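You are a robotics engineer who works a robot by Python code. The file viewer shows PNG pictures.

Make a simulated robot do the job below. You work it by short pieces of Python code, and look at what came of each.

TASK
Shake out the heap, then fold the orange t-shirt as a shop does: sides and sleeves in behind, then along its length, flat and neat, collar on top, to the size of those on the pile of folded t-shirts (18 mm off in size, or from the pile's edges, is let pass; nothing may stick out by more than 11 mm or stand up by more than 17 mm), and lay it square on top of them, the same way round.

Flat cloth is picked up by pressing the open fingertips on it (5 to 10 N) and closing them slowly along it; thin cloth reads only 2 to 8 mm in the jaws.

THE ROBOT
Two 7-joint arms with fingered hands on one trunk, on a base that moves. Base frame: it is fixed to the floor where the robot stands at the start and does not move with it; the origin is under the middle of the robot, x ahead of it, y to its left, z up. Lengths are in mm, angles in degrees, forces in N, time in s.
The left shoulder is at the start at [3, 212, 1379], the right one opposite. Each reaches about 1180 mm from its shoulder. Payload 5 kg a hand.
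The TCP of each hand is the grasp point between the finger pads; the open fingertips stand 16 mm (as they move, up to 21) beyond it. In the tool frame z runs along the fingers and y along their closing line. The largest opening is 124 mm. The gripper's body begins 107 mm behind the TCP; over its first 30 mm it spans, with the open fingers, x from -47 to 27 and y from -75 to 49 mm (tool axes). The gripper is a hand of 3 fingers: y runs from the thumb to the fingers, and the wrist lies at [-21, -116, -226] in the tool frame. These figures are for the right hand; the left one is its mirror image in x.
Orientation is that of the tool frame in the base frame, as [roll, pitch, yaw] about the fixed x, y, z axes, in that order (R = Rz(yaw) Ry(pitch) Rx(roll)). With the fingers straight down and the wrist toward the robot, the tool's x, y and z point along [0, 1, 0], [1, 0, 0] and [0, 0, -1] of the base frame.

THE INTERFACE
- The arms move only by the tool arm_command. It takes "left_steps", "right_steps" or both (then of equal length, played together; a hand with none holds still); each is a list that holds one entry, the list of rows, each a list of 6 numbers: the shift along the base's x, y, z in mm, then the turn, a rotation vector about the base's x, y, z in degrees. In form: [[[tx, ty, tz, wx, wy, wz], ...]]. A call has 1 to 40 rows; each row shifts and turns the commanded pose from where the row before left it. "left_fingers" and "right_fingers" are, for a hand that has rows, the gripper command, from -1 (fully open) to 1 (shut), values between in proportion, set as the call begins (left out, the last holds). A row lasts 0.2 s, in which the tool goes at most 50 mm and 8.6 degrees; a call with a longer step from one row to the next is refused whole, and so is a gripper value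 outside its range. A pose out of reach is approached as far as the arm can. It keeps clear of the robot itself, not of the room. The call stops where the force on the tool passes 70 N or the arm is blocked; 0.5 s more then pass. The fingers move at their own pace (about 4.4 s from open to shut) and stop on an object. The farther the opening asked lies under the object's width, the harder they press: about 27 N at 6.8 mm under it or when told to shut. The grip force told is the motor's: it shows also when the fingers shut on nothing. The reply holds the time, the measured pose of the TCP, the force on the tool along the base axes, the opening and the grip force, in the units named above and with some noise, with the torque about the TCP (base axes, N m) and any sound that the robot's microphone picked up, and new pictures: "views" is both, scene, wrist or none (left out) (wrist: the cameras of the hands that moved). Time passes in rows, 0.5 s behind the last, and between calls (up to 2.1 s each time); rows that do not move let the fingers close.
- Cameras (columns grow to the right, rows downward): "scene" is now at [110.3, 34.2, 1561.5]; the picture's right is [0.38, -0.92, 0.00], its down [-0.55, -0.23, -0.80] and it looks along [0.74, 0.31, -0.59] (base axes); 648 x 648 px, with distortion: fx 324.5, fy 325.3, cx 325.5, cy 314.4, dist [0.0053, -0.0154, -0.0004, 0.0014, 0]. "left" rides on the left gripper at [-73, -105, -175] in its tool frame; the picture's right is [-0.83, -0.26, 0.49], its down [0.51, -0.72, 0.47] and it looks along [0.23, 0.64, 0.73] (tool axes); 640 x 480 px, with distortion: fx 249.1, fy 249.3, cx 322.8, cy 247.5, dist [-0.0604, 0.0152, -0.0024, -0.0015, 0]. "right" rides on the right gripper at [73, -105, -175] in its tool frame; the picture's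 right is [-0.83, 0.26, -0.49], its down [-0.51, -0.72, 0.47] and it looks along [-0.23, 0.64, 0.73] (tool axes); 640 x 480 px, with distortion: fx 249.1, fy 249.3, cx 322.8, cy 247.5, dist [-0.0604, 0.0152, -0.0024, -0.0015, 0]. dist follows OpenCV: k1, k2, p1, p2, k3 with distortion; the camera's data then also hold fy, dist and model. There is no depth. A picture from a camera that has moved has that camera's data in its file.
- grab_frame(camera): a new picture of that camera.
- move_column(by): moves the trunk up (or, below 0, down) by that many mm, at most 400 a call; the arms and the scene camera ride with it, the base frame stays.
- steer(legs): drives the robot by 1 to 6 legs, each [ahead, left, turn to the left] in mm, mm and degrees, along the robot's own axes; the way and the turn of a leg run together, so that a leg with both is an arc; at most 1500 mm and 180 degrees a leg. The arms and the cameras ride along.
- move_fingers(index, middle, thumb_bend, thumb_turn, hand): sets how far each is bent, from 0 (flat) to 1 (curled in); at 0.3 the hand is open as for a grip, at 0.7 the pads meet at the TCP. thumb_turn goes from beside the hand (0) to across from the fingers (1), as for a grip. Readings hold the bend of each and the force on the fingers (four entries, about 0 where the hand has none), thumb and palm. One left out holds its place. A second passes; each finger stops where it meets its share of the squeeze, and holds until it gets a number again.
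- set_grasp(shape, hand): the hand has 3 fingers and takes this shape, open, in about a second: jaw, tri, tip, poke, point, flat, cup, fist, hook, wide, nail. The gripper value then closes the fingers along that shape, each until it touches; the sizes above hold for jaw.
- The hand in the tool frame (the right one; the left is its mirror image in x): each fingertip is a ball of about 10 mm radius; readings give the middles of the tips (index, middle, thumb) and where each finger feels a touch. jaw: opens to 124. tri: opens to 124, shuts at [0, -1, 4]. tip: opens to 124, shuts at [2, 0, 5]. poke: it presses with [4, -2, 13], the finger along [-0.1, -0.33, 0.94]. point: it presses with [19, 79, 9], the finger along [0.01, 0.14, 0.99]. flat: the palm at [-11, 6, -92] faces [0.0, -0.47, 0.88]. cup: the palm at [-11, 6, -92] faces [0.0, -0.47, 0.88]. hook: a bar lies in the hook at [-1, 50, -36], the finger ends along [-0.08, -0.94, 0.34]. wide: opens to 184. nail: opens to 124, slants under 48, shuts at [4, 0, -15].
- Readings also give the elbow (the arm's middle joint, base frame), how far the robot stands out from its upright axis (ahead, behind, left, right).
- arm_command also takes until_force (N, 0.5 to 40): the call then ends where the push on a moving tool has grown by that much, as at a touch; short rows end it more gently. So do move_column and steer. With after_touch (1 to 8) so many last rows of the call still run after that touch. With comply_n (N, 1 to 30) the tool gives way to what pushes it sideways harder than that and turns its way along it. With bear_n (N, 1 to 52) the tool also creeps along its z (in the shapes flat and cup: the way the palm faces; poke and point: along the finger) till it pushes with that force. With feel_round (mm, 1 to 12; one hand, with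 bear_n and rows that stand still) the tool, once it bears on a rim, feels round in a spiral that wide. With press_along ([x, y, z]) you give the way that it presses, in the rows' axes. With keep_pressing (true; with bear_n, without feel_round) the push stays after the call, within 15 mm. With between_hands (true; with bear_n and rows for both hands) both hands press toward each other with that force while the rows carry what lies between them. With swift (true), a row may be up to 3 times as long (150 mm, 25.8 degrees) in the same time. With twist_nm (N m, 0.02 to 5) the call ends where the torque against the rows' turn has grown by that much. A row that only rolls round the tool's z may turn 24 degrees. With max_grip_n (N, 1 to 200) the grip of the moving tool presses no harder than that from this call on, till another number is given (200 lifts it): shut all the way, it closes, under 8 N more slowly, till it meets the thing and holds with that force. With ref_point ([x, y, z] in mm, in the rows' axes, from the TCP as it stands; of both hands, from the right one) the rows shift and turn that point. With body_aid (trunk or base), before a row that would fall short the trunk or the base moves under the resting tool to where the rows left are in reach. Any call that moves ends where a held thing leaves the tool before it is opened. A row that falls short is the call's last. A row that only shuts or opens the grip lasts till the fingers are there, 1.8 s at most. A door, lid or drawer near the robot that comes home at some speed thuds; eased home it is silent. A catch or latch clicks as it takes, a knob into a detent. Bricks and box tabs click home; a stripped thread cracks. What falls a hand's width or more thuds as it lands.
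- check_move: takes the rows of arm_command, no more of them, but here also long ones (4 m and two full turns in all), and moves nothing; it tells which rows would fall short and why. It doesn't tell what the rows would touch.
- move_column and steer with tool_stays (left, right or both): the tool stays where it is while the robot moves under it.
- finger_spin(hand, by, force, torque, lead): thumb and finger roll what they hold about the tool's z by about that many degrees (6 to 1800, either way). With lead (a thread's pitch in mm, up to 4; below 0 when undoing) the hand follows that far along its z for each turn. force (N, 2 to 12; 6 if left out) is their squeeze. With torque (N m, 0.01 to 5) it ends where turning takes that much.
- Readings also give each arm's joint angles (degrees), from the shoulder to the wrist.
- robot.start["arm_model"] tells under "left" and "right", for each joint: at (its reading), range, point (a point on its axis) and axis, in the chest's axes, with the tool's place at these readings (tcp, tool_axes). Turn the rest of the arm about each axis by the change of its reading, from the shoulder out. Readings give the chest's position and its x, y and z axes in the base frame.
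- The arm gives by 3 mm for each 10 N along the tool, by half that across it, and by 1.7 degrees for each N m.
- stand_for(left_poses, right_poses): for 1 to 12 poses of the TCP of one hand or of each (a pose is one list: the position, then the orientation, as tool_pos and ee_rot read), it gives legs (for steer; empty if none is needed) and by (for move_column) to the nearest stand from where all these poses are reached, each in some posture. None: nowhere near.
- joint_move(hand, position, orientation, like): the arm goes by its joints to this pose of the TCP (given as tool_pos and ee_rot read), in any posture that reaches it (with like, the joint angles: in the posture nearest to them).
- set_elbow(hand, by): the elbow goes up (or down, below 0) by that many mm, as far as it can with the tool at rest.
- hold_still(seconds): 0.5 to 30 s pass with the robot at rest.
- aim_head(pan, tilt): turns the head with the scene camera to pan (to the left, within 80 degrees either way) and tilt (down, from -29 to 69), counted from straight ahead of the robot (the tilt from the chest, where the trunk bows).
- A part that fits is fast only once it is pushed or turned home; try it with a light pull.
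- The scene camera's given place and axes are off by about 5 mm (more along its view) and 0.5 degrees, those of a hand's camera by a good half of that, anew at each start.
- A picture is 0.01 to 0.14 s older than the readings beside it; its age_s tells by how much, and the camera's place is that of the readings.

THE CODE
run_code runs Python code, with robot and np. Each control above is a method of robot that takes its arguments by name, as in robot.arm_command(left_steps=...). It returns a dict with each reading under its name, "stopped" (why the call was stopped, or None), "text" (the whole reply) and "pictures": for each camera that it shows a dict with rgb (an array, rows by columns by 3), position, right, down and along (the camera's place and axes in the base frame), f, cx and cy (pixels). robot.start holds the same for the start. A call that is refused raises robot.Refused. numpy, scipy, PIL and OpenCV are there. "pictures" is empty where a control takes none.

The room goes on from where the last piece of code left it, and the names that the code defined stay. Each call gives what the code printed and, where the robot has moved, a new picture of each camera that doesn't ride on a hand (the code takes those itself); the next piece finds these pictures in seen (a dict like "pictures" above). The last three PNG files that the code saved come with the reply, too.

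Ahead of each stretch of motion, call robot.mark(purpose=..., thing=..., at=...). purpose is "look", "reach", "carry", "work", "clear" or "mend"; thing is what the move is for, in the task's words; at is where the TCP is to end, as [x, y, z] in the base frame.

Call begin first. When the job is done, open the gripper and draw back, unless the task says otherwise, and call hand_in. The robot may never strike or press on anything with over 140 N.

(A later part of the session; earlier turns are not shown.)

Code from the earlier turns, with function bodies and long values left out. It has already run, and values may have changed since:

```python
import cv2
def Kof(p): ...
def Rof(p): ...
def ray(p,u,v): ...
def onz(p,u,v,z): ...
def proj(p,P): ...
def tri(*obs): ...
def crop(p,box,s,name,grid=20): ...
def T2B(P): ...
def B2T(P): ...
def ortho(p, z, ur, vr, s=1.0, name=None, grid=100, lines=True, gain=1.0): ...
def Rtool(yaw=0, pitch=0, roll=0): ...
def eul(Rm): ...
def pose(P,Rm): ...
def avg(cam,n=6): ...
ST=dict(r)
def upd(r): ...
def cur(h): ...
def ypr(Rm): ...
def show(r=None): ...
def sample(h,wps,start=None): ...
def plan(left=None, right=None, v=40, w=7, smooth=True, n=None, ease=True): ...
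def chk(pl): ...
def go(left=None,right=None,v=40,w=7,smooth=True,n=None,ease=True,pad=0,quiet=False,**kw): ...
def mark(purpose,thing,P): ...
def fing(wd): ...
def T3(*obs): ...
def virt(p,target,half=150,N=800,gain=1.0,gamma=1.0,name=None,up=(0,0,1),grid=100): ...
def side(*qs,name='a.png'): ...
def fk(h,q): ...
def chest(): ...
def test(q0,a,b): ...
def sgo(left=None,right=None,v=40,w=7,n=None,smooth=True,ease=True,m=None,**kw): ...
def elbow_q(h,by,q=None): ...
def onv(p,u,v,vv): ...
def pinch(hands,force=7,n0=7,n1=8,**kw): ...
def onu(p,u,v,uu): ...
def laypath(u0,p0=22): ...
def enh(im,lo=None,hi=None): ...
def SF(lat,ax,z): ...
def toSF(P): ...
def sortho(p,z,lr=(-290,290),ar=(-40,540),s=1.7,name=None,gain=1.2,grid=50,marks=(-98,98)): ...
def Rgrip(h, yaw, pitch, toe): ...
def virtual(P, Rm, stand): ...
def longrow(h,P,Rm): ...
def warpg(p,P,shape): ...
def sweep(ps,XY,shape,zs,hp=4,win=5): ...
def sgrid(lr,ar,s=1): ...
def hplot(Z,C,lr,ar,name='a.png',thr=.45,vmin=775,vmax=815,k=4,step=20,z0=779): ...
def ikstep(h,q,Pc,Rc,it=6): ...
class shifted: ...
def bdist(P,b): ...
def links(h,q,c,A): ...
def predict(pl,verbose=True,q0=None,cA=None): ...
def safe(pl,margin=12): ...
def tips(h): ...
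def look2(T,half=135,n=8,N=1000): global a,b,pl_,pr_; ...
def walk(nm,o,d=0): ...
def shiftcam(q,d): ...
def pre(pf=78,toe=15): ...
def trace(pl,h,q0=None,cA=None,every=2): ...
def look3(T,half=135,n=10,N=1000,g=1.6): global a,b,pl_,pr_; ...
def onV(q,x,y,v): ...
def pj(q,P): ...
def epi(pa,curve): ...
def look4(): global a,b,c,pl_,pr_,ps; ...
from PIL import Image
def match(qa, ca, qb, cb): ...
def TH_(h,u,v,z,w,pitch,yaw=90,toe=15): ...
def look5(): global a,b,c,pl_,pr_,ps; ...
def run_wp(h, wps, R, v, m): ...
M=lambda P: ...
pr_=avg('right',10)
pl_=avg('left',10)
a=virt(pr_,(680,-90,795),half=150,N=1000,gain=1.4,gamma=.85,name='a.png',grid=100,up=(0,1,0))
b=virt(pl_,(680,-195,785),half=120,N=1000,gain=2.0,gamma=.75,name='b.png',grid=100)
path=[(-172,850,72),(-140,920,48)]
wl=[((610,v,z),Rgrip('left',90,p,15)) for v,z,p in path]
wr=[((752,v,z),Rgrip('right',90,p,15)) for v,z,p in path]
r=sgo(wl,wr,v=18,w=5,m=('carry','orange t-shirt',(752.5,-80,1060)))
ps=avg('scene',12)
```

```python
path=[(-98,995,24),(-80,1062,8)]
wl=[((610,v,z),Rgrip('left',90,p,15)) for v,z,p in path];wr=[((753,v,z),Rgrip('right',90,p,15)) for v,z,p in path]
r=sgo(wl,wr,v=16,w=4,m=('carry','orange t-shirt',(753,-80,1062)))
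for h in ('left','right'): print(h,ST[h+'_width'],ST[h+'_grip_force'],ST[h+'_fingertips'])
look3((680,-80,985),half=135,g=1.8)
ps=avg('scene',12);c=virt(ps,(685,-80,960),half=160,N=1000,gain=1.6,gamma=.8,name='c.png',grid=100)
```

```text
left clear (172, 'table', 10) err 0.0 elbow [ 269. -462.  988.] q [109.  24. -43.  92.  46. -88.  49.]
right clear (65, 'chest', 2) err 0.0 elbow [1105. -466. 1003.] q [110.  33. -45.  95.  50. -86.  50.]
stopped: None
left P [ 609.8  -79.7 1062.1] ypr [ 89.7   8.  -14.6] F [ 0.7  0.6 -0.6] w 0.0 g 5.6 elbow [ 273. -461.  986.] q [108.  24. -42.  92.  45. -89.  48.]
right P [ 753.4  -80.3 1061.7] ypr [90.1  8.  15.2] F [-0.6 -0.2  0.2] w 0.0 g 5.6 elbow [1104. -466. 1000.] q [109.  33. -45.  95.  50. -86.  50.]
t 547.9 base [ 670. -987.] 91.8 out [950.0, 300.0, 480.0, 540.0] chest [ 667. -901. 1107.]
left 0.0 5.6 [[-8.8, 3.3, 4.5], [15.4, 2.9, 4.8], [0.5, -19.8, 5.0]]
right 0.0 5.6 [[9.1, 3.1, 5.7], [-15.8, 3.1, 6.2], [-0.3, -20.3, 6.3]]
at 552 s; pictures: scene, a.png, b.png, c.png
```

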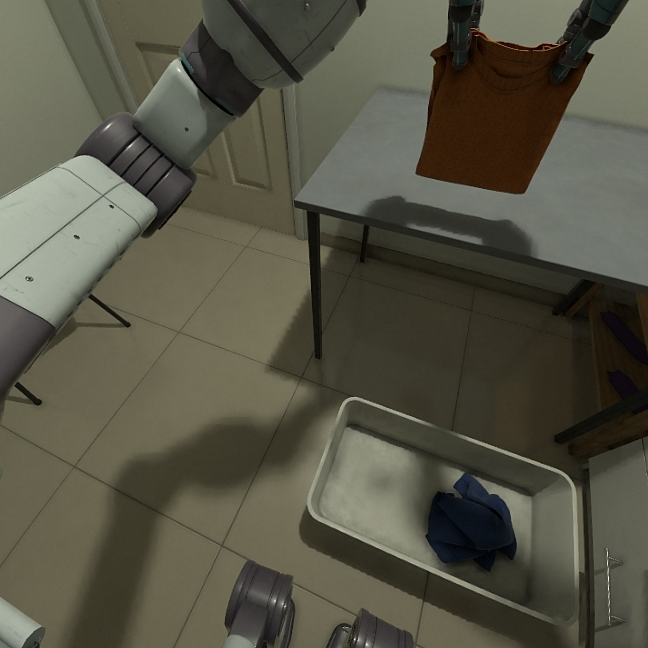

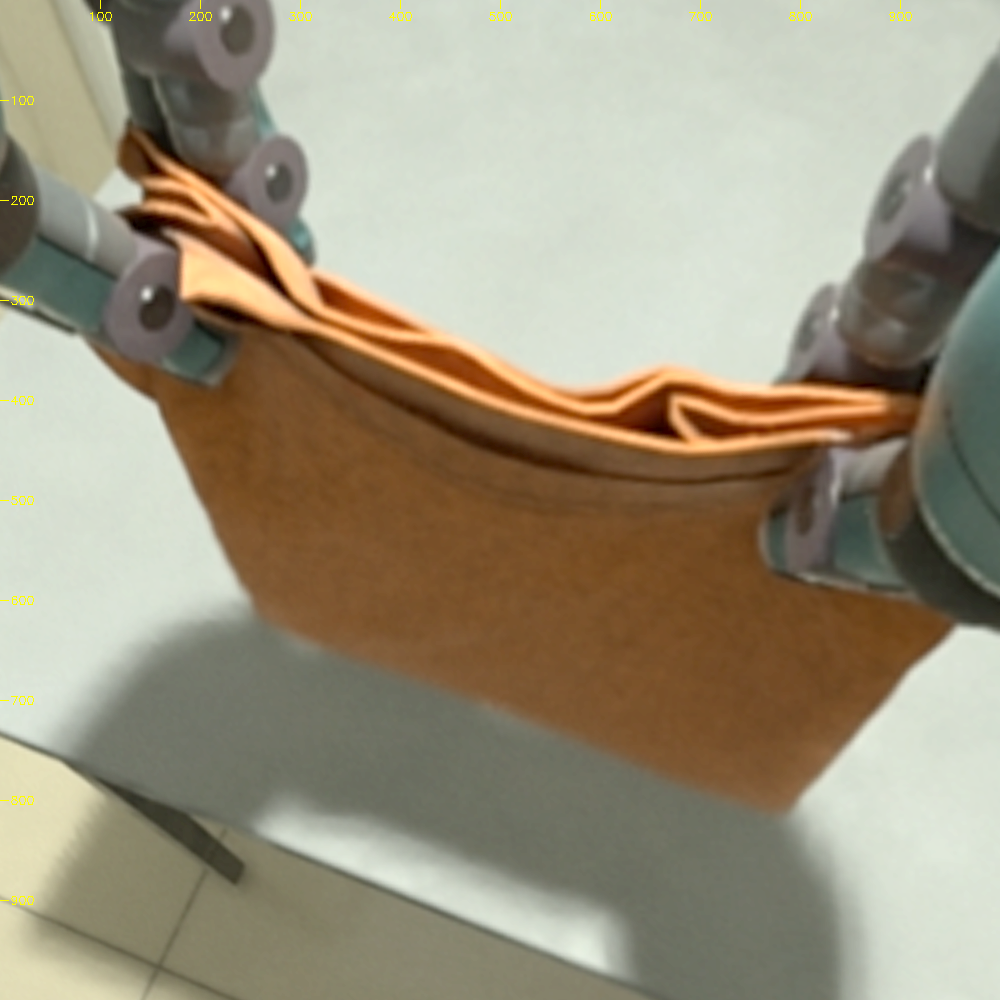

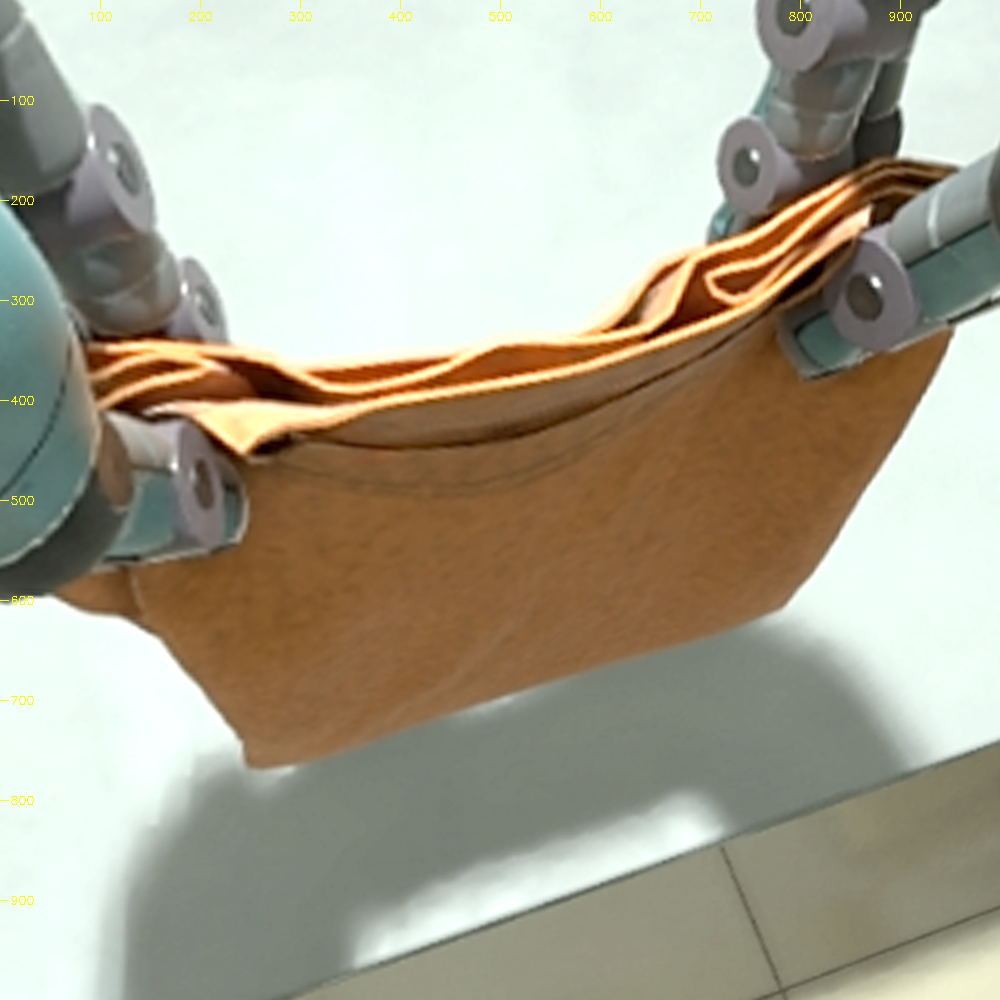

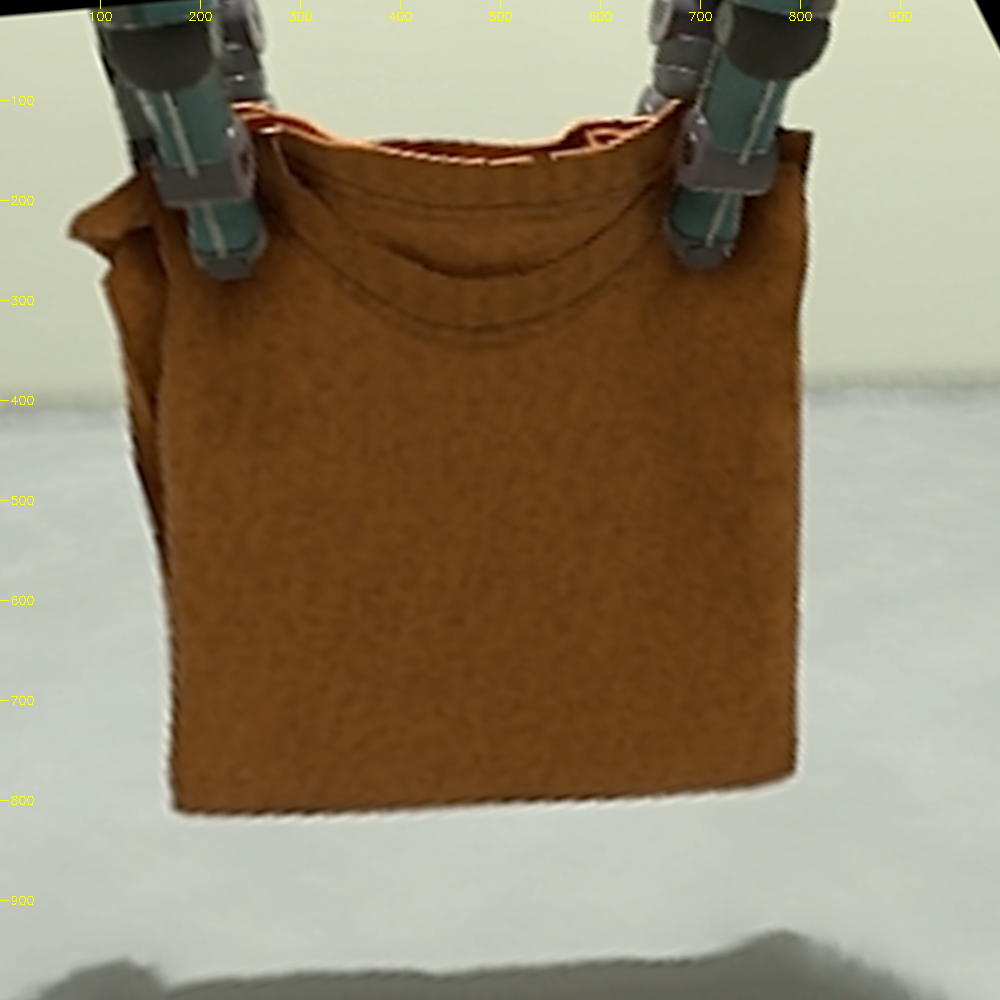

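```python
def orthoV(p,v,ur,zr,s=3.0,name=None,gain=2.2,gamma=.8,grid=20,vfun=None):
    W=int((ur[1]-ur[0])*s);H=int((zr[1]-zr[0])*s)
    U,Z=np.meshgrid(ur[0]+(np.arange(W)+.5)/s,zr[1]-(np.arange(H)+.5)/s)
    V=np.full(U.shape,v,float) if vfun is None else vfun(U,Z)
    uv=proj(p,T2B(np.c_[U.ravel(),V.ravel(),Z.ravel()])).astype(np.float32)
    im=cv2.remap(p['rgb'],uv[:,0].reshape(H,W),uv[:,1].reshape(H,W),cv2.INTER_CUBIC)
    im=(np.clip(im/255.*gain,0,1)**gamma*255).astype(np.uint8);ov=im.copy()
    for u in range(int(np.ceil(ur[0]/grid))*grid,int(ur[1]),grid):
        X=int((u-ur[0])*s);cv2.line(ov,(X,0),(X,H),(0,255,255),1);cv2.putText(im,str(u),(X-12,12),0,.36,(0,0,255),1);cv2.putText(ov,str(u),(X-12,12),0,.36,(0,0,255),1)
    for z in range(int(np.ceil(zr[0]/grid))*grid,int(zr[1]),grid):
        Y=int((zr[1]-z)*s);cv2.line(ov,(0,Y),(W,Y),(0,255,255),1);cv2.putText(im,str(z),(2,Y-2),0,.36,(0,0,255),1);cv2.putText(ov,str(z),(2,Y-2),0,.36,(0,0,255),1)
    im=cv2.addWeighted(ov,.2,im,.8,0)
    if name: Image.fromarray(im).save(name)
    return im
ps=avg('scene',20)
print(B2T(ps['position']),tips('left'),tips('right'))
aa=shiftcam(a,(-5.6,0,0));bb=shiftcam(b,(5.6,0,0))
print('BL',T3((bb,247,765),(c,175,808)),T3((aa,255,612),(c,175,808)),T3((aa,255,612),(bb,247,765)))
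print('BR',T3((aa,788,812),(c,795,778)),T3((aa,788,812),(bb,785,607)))
print('tipL',T3((aa,183,297),(bb,245,455)),'tipR',T3((aa,845,437),(bb,865,212)))
_=orthoV(ps,-85,(540,820),(820,1110),s=3.4,name='c.png')
A=virt(pr_,(590,-80,1040),half=60,N=800,gain=1.8,gamma=.75,name='a.png',grid=100)
B=virt(pl_,(590,-80,1020),half=75,N=800,gain=1.8,gamma=.75,name='b.png',grid=100)
```

```text
[ 636.6288071  -737.03727312 1225.5       ] [[ 619.5  -76.2 1060.5]
 [ 596.2  -75.5 1054.1]
 [ 610.5  -98.6 1054.4]] [[ 743.2  -76.8 1059. ]
 [ 767.1  -75.8 1052.1]
 [ 752.1  -99.5 1052.8]]
BL (array([581.7, -86.6, 855.1]), [5.3, 5.3]) (array([577.8, -92.5, 858.7]), [0.8, 0.8]) (array([ 593.5, -102.9,  898.2]), [2.1, 2.1])
BR (array([784.2, -96.9, 864.5]), [2.3, 2.3]) (array([ 780.9, -106.4,  897.1]), [0.9, 0.9])
tipL (array([ 631.6, -118.4, 1094.7]), [1.0, 1.0]) tipR (array([ 741.8, -109.2, 1099.7]), [2.3, 2.3])
at 552 s; pictures: c.png, a.png, b.png
```

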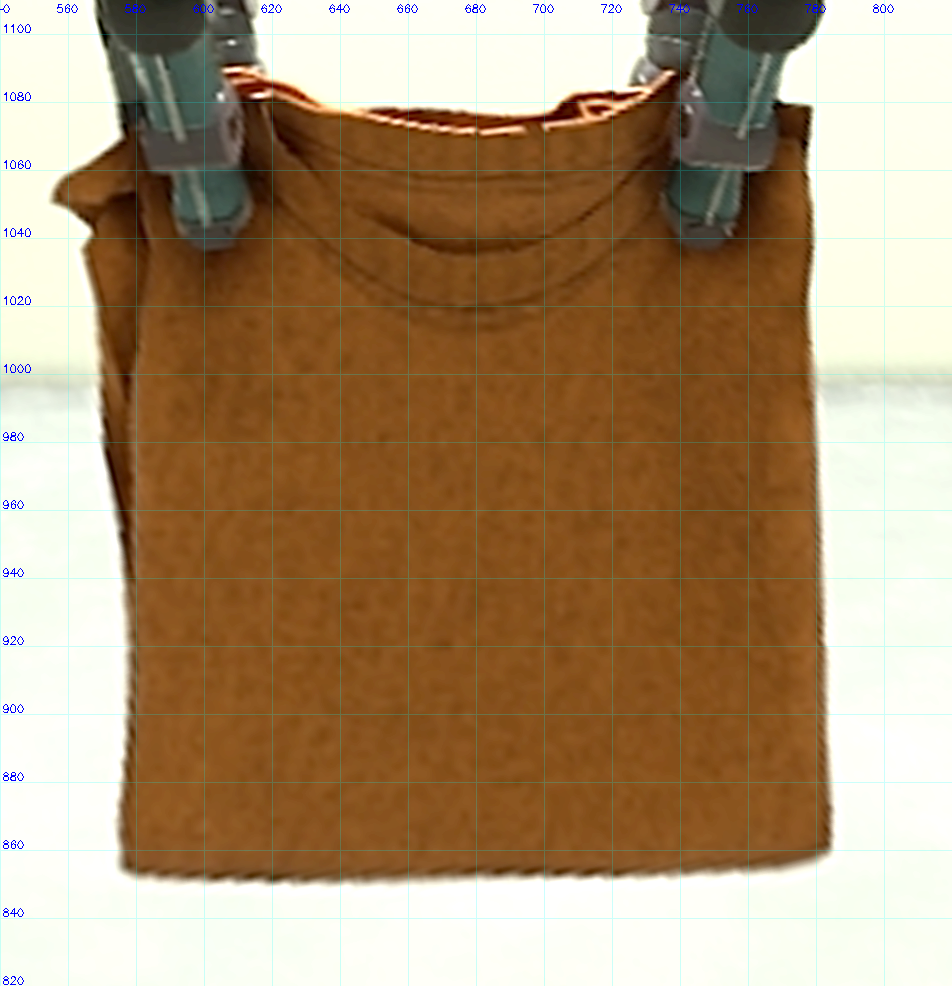

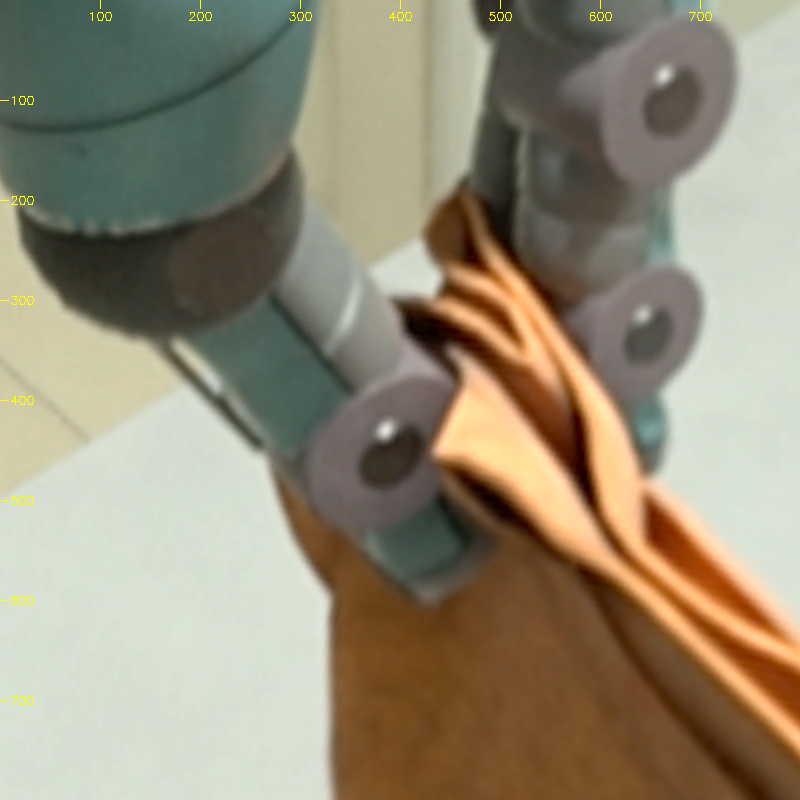

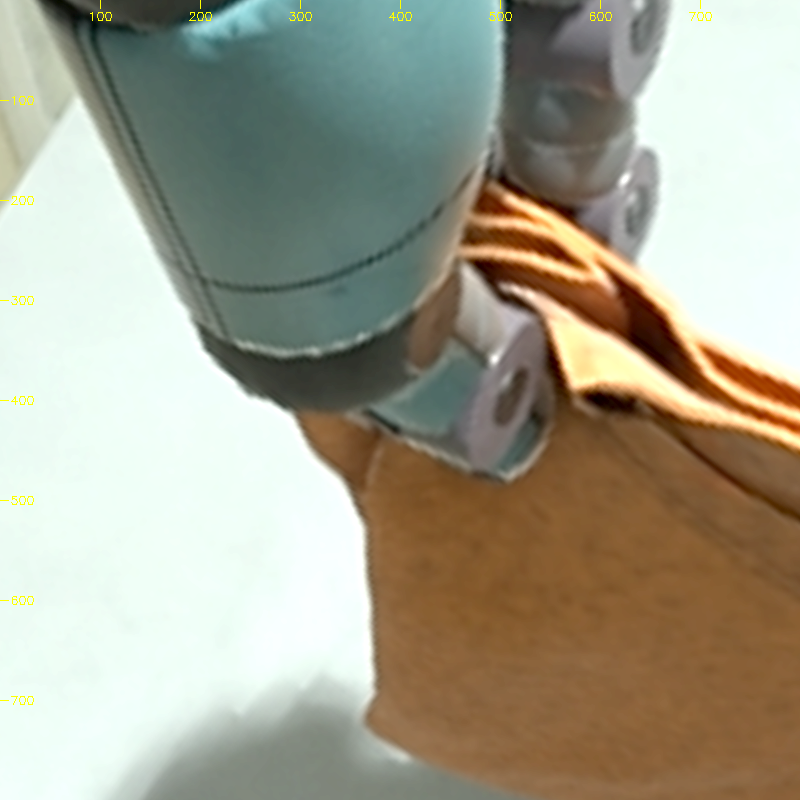

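```python
for s in (0,2,4,5.6):
    aa=shiftcam(a,(-s,0,0));bb=shiftcam(b,(s,0,0))
    JL=T3((aa,152,305),(bb,203,483));JR=T3((aa,808,510),(bb,865,292))
    def loc(h,X,sh):
        P,Rm=cur(h);return (Rm.T@T2B(np.array(X)-P-np.array([sh,0,0]))).round(1)
    print(s,JL,loc('left',JL[0],s),JR,loc('right',JR[0],-s),'BL',T3((aa,255,612),(bb,247,765)),'BR',T3((aa,788,812),(bb,785,607)))
print(ST['left_fingertips'],ST['right_fingertips'])
```

```text
0 (array([ 615.7, -105.5, 1069.6]), [1.3, 1.3]) [ -8.6 -24.5  -9.2] (array([ 748.4, -105.2, 1070.2]), [2.1, 2.1]) [  8.  -23.5 -10.1] BL (array([581.2, -88.1, 851.9]), [2.3, 2.3]) BR (array([794.5, -91.9, 850.6]), [0.9, 0.9])
2 (array([ 618.6, -110.1, 1076.7]), [1.3, 1.3]) [-11.4 -28.  -16.3] (array([ 745.6, -109.8, 1077.2]), [2.1, 2.1]) [ 10.8 -27.  -17.2] BL (array([585.6, -93.4, 868.4]), [2.2, 2.2]) BR (array([789.7, -97.1, 867.2]), [0.9, 0.9])
4 (array([ 621.5, -114.6, 1083.8]), [1.3, 1.3]) [-14.2 -31.5 -23.5] (array([ 742.7, -114.3, 1084.3]), [2.0, 2.0]) [ 13.7 -30.5 -24.4] BL (array([590. , -98.7, 884.9]), [2.1, 2.1]) BR (array([ 784.8, -102.2,  883.8]), [0.9, 0.9])
5.6 (array([ 623.9, -118.3, 1089.5]), [1.2, 1.2]) [-16.6 -34.4 -29.3] (array([ 740.5, -117.9, 1090. ]), [1.9, 1.9]) [ 15.9 -33.3 -30.2] BL (array([ 593.5, -102.9,  898.2]), [2.1, 2.1]) BR (array([ 780.9, -106.4,  897.1]), [0.9, 0.9])
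[[-8.8, 3.3, 4.5], [15.4, 2.9, 4.8], [0.5, -19.8, 5.0]] [[9.1, 3.1, 5.7], [-15.8, 3.1, 6.2], [-0.3, -20.3, 6.3]]
at 552 s; pictures: none, as the robot has not moved
```

```python
path=[(10,1030,14),(48,992,22),(2,964,31),(-55,924,45),(-115,865,65),(-160,823,84),(-180,798,92)]
ul=np.linspace(610,608,len(path));ur=np.linspace(753,754,len(path))
wl=[((u,v,z),Rgrip('left',90,p,15)) for u,(v,z,p) in zip(ul,path)];wr=[((u,v,z),Rgrip('right',90,p,15)) for u,(v,z,p) in zip(ur,path)]
pl=plan(wl,wr,v=16,w=5);print(len(pl['left_steps'][0]))
r=sgo(wl,wr,v=16,w=5,m=('mend','orange t-shirt: hem corner sticks out',(754,-180,798)))
if r:
    for h in ('left','right'): print(h,ST[h+'_width'],ST[h+'_grip_force'],ST[h+'_fingertips'])
    look3((680,-185,790),half=125,g=2.2)
    ps=avg('scene',12);c=virt(ps,(685,-130,785),half=140,N=1000,gain=1.6,gamma=.8,name='c.png',grid=100)
```

```text
30
left clear (67, 'table', 10) err 0.0 elbow [ 545. -828.  628.] q [ 39. -11.  -0.  98. -38.  33.  34.]
right clear (67, 'table', 10) err 0.0 elbow [ 789. -827.  626.] q [ 38. -11.   6. 100. -42.  34.  40.]
stopped: None
left P [ 608.  -180.7  797.9] ypr [-100.1   87.6  175.2] F [1.7 0.4 0.3] w 0.0 g 5.6 elbow [ 587. -826.  638.] q [ 39. -17.   5.  98. -48.  37.  41.]
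right P [ 753.5 -180.4  798.7] ypr [ -84.6   87.7 -170.1] F [-0.6 -0.2  0.5] w 0.0 g 5.6 elbow [1086. -751.  682.] q [  48.   29.  -35.  100. -124.  -41.  146.]
t 558.6 base [ 670. -987.] 91.8 out [830.0, 300.0, 290.0, 520.0] chest [ 667. -901. 1106.]
left 0.0 5.6 [[-8.6, 4.5, 4.0], [16.6, 4.6, 6.2], [0.5, -19.8, 5.0]]
right 0.0 5.6 [[8.4, 4.7, 6.2], [-16.0, 4.5, 5.1], [0.4, -17.6, 5.6]]
at 559 s; pictures: scene, a.png, b.png, c.png
```

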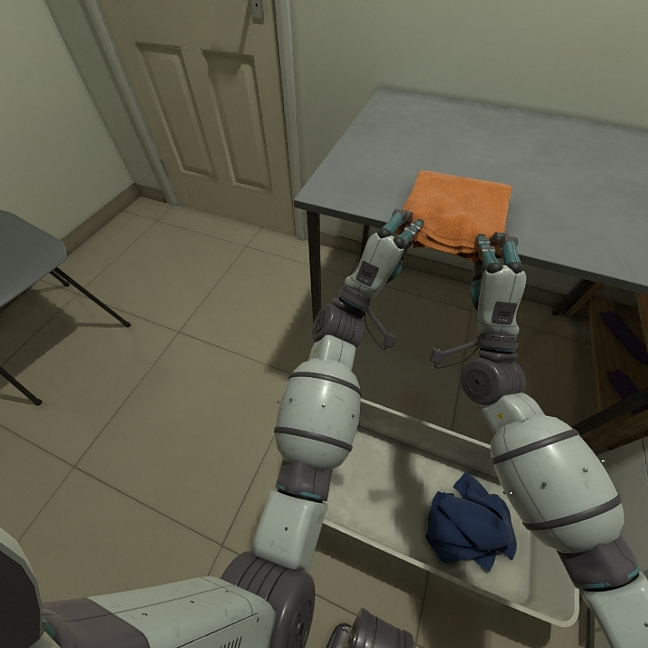

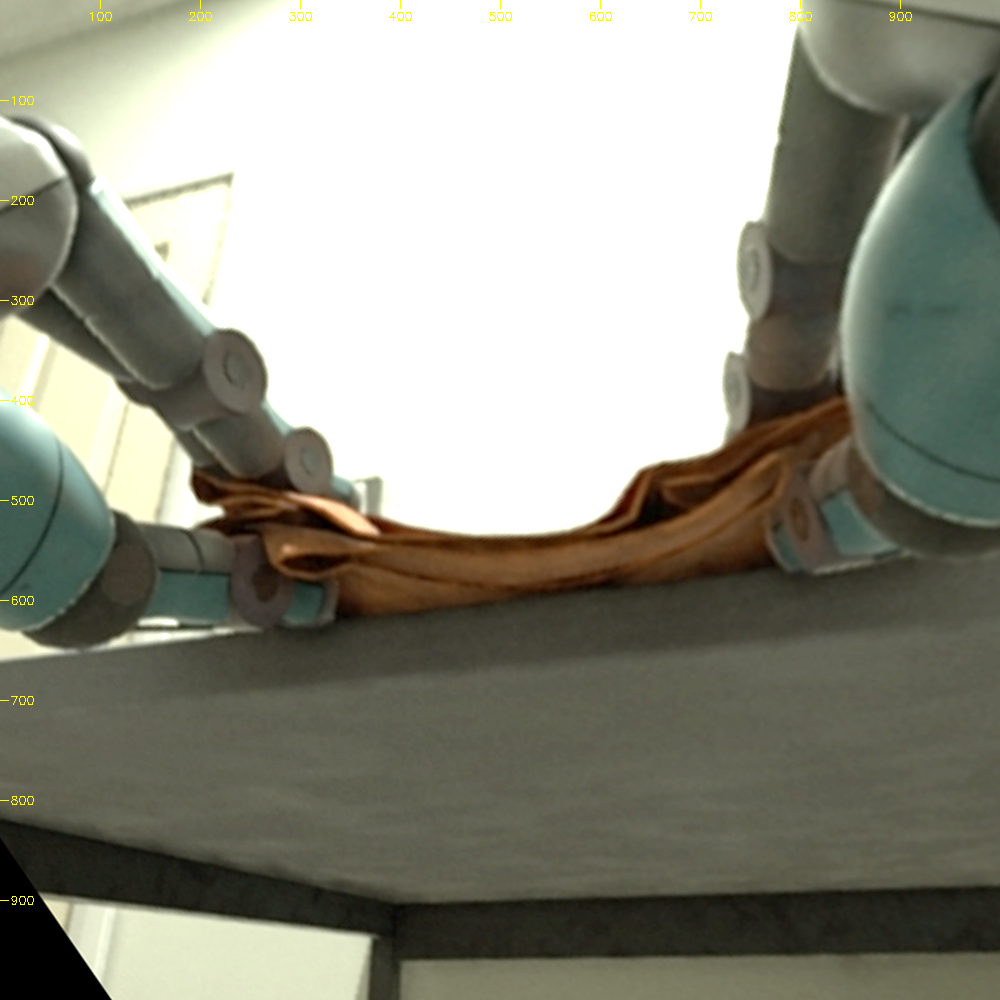

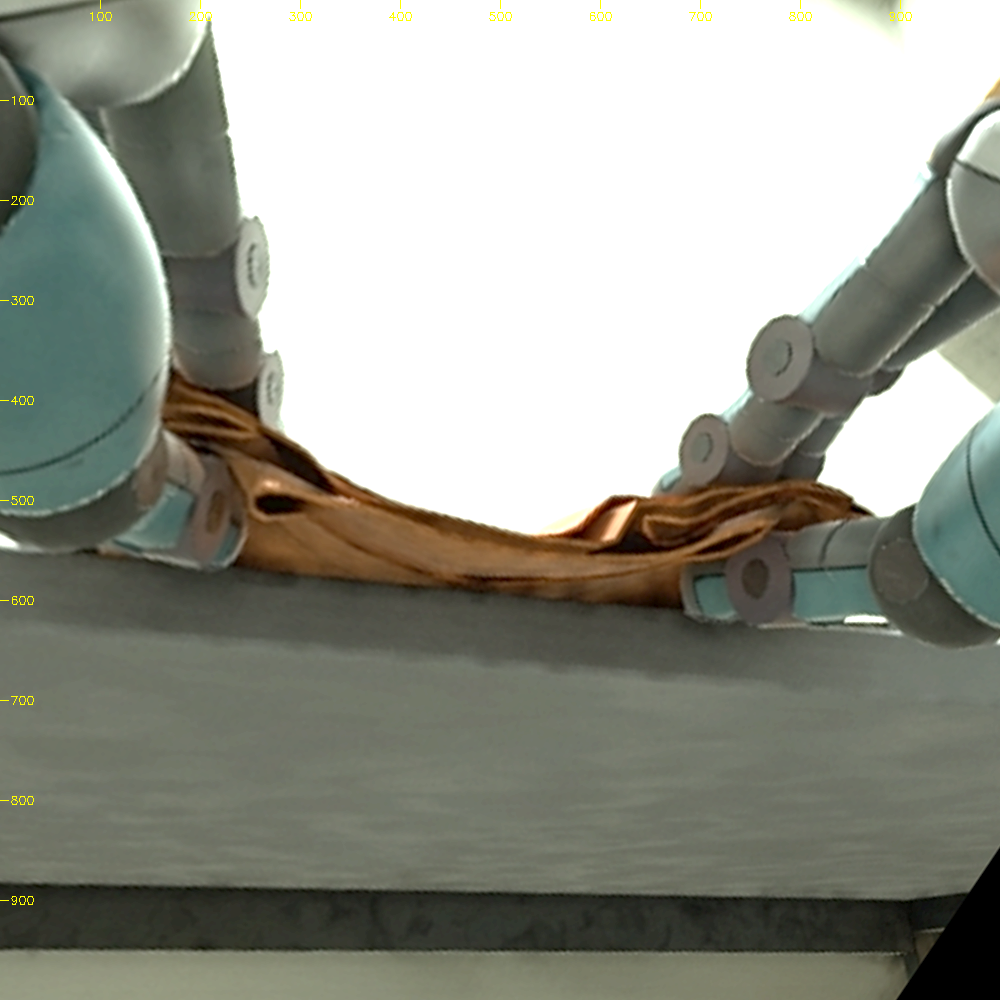

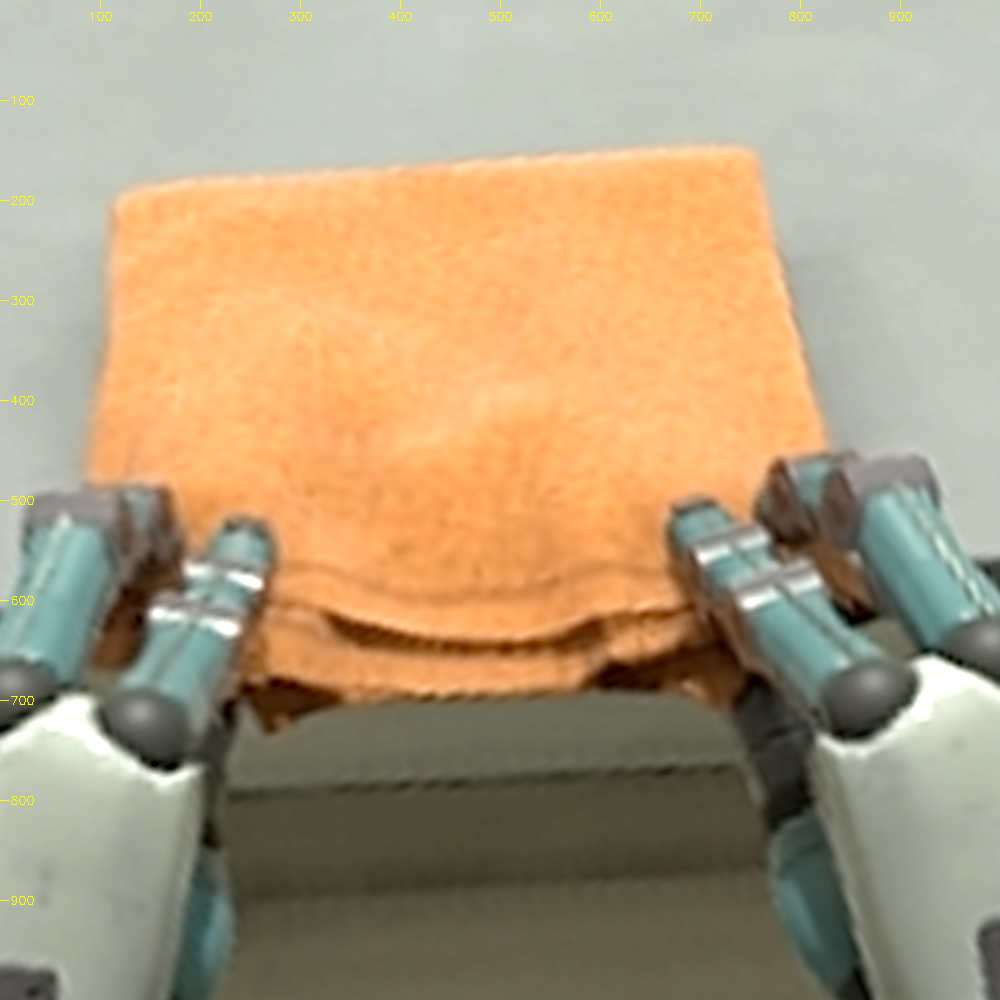

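```python
RL=Rgrip('left',90,92,15)
mark('mend','orange t-shirt: hem corner sticks out',(608,-151,769))
dz=[0]*5+[-3]*8
rows=[[0,0,d,0,0,0] for d in dz]
d=T2B([0,29,-5])/3
rows+=[[*d.round(3).tolist(),0,0,0]]*3
pl={'left_steps':[rows]}
if safe(pl):
    r=robot.arm_command(**pl,left_fingers=fing(72));show(r)
print(tips('left'))
def look6():
    global pr_,pl_,ps,a,b,c
    pr_=avg('right',10);pl_=avg('left',10);ps=avg('scene',16)
    a=virt(pr_,(650,-175,785),half=100,N=1000,gain=2.2,gamma=.75,name='a.png',grid=100)
    b=virt(pl_,(660,-175,785),half=125,N=1000,gain=2.2,gamma=.75,name='b.png',grid=100)
    c=virt(ps,(670,-130,785),half=140,N=1000,gain=1.6,gamma=.8,name='c.png',grid=100)
look6()
```

```text
left clear (49, 'table', 10) err 0.0 elbow [ 543. -802.  632.] q [ 42. -11.   1.  90. -34.  37.  30.]
stopped: None
left P [ 608.1 -150.7  769.3] ypr [-97.9  87.6 172.9] F [2.  0.5 0.6] w 71.1 g 0.1 elbow [ 513. -801.  627.] q [ 42.  -7.  -3.  90. -25.  35.  24.]
right P [ 753.4 -179.8  798.9] ypr [ -85.1   87.8 -169.7] F [-0.8 -0.4  0. ] w 0.0 g 5.7 elbow [1086. -751.  681.] q [  48.   29.  -35.  100. -124.  -41.  145.]
t 563.3 base [ 670. -987.] 91.8 out [860.0, 300.0, 280.0, 520.0] chest [ 667. -901. 1106.]
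[[ 618.2 -149.9  814.1]
 [ 595.7 -144.5  815.9]
 [ 609.3 -145.7  722.8]]
at 563 s; pictures: scene, a.png, b.png, c.png
```

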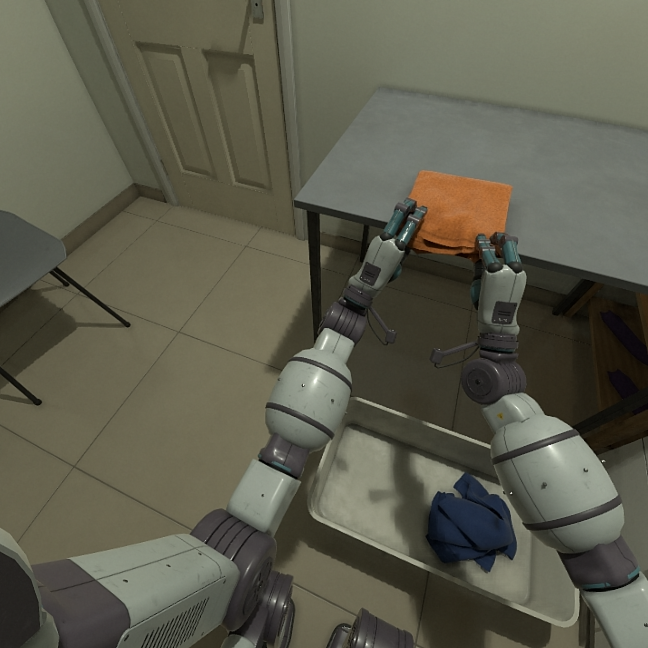

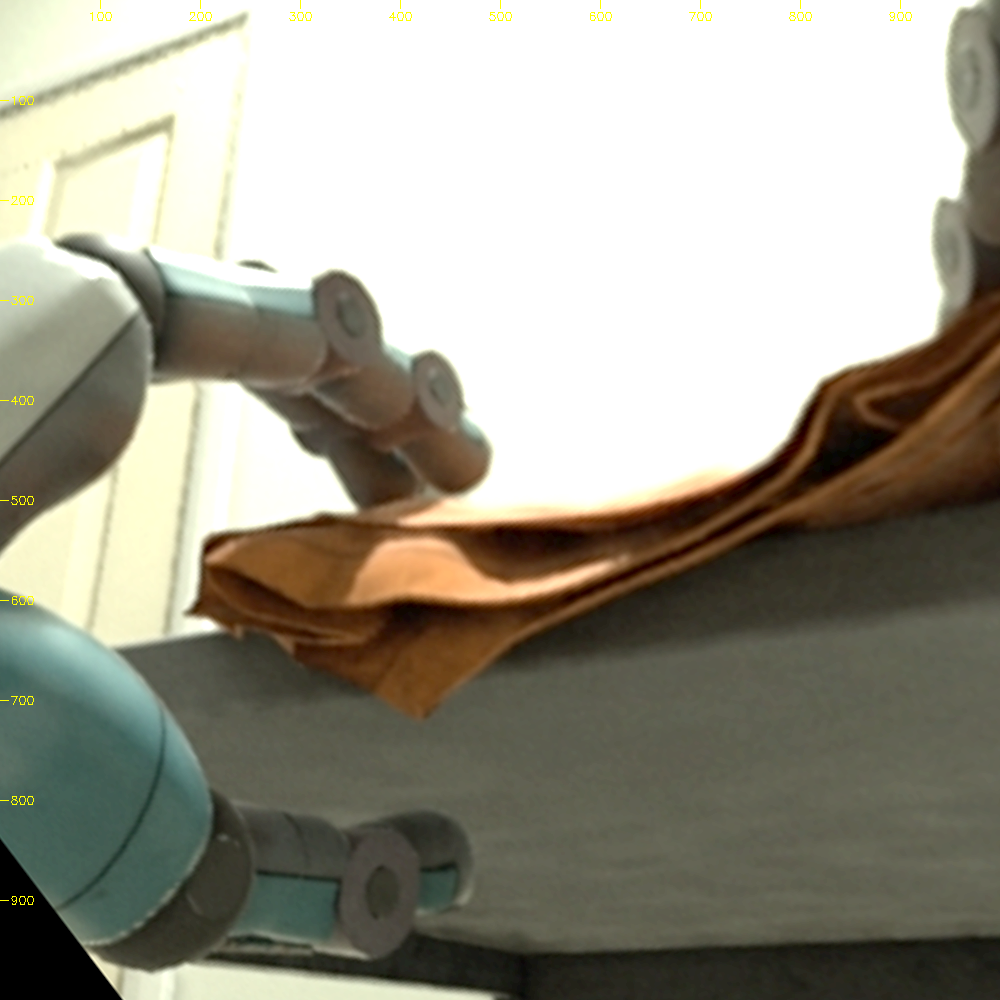

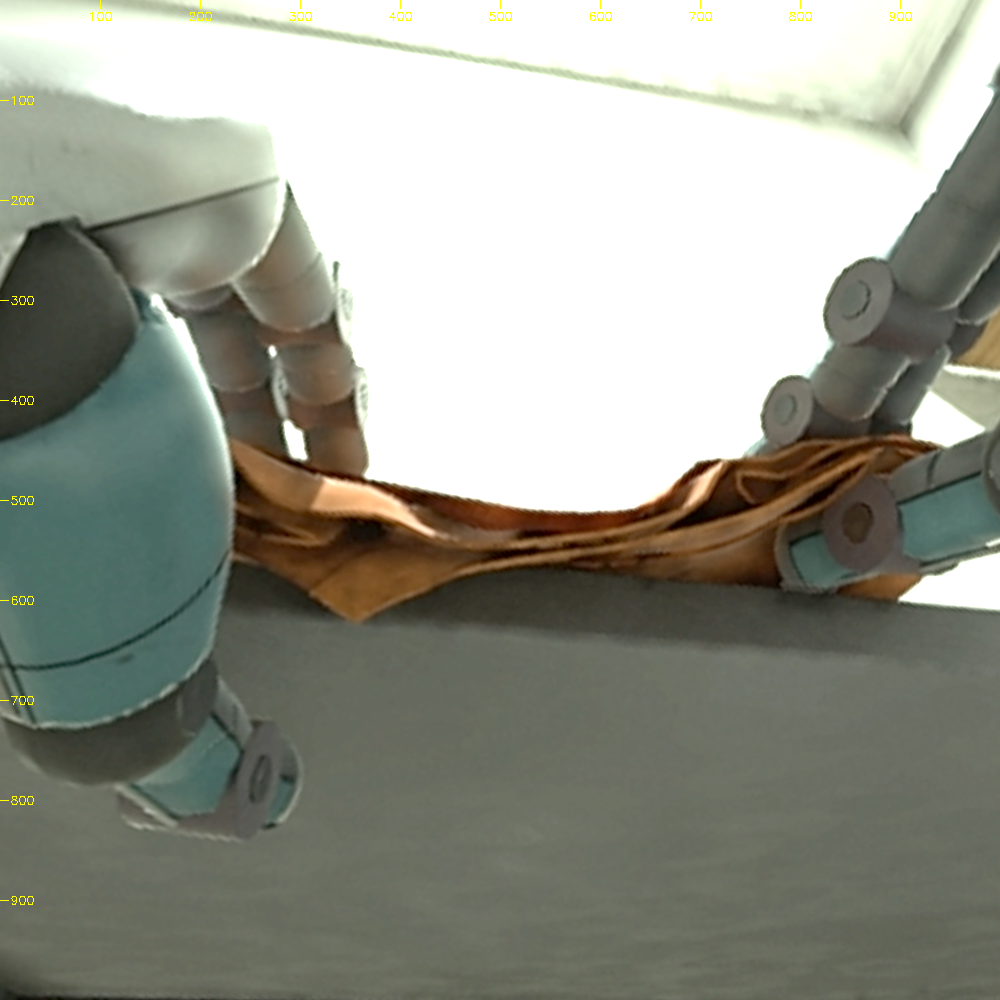

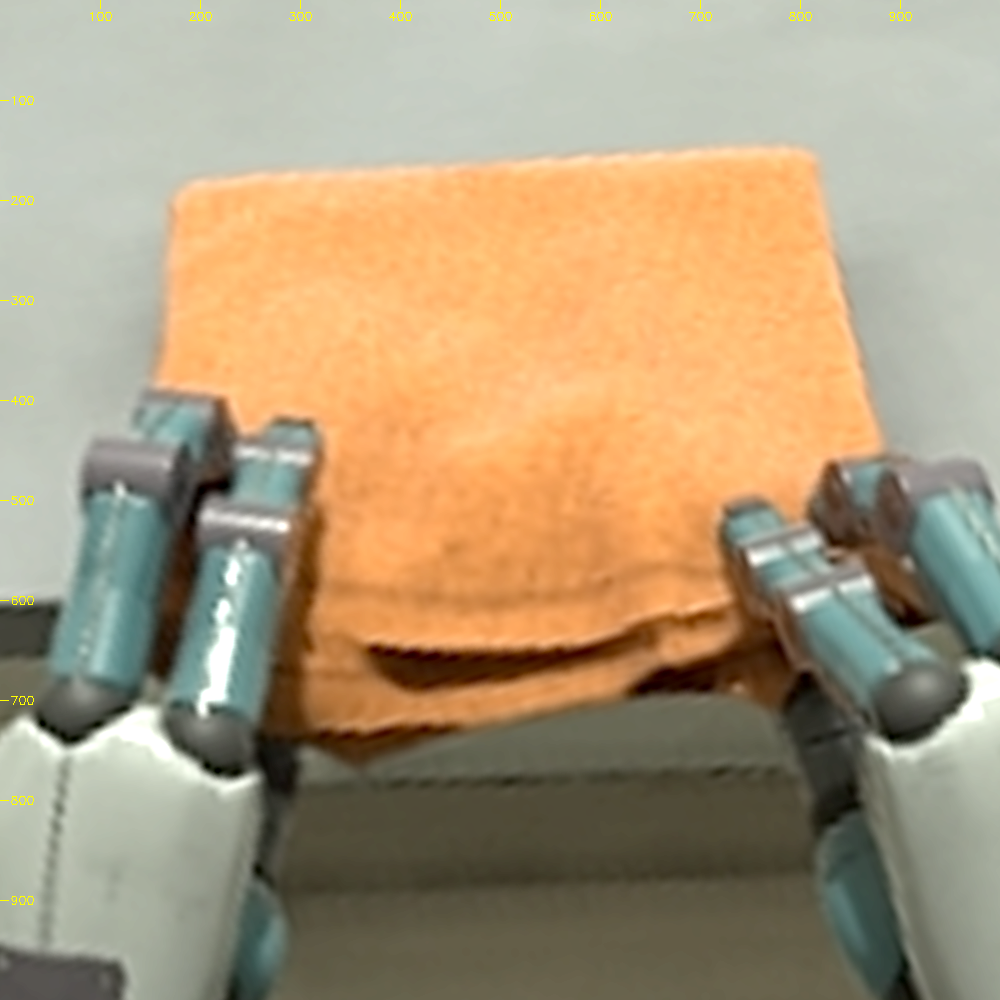

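```python
a0,b0,c0=a,b,c
aa=shiftcam(a,(-4.7,0,4.5))
print([onV(aa,*xy).round().tolist() for xy in [(190,612,-165),(205,540,-165),(205,565,-195),(295,655,-175),(422,717,-190)]])
r=run_wp('left',[(608,-151,759.5)],RL,5,('mend','orange t-shirt: hem corner sticks out',(620,-152,759.5)))
r=run_wp('left',[(620,-152,759.5)],RL,5,None)
look6()
```

```text
[[564.0, -165.0, 781.0], [566.0, -165.0, 798.0], [591.0, -195.0, 777.0], [600.0, -175.0, 763.0], [637.0, -190.0, 742.0]]
left clear (49, 'table', 10) err 0.0 elbow [ 512. -802.  627.] q [ 42.  -7.  -3.  89. -25.  35.  24.]
None [ 608.1 -151.8  759.9] [ 1.8 -0.   0.8]
left clear (49, 'table', 10) err 0.0 elbow [ 507. -802.  627.] q [ 42.  -6.  -6.  89. -21.  35.  20.]
None [ 620.4 -151.9  759.1] [1.9 0.4 0.7]
at 565 s; pictures: scene, a.png, b.png, c.png
```

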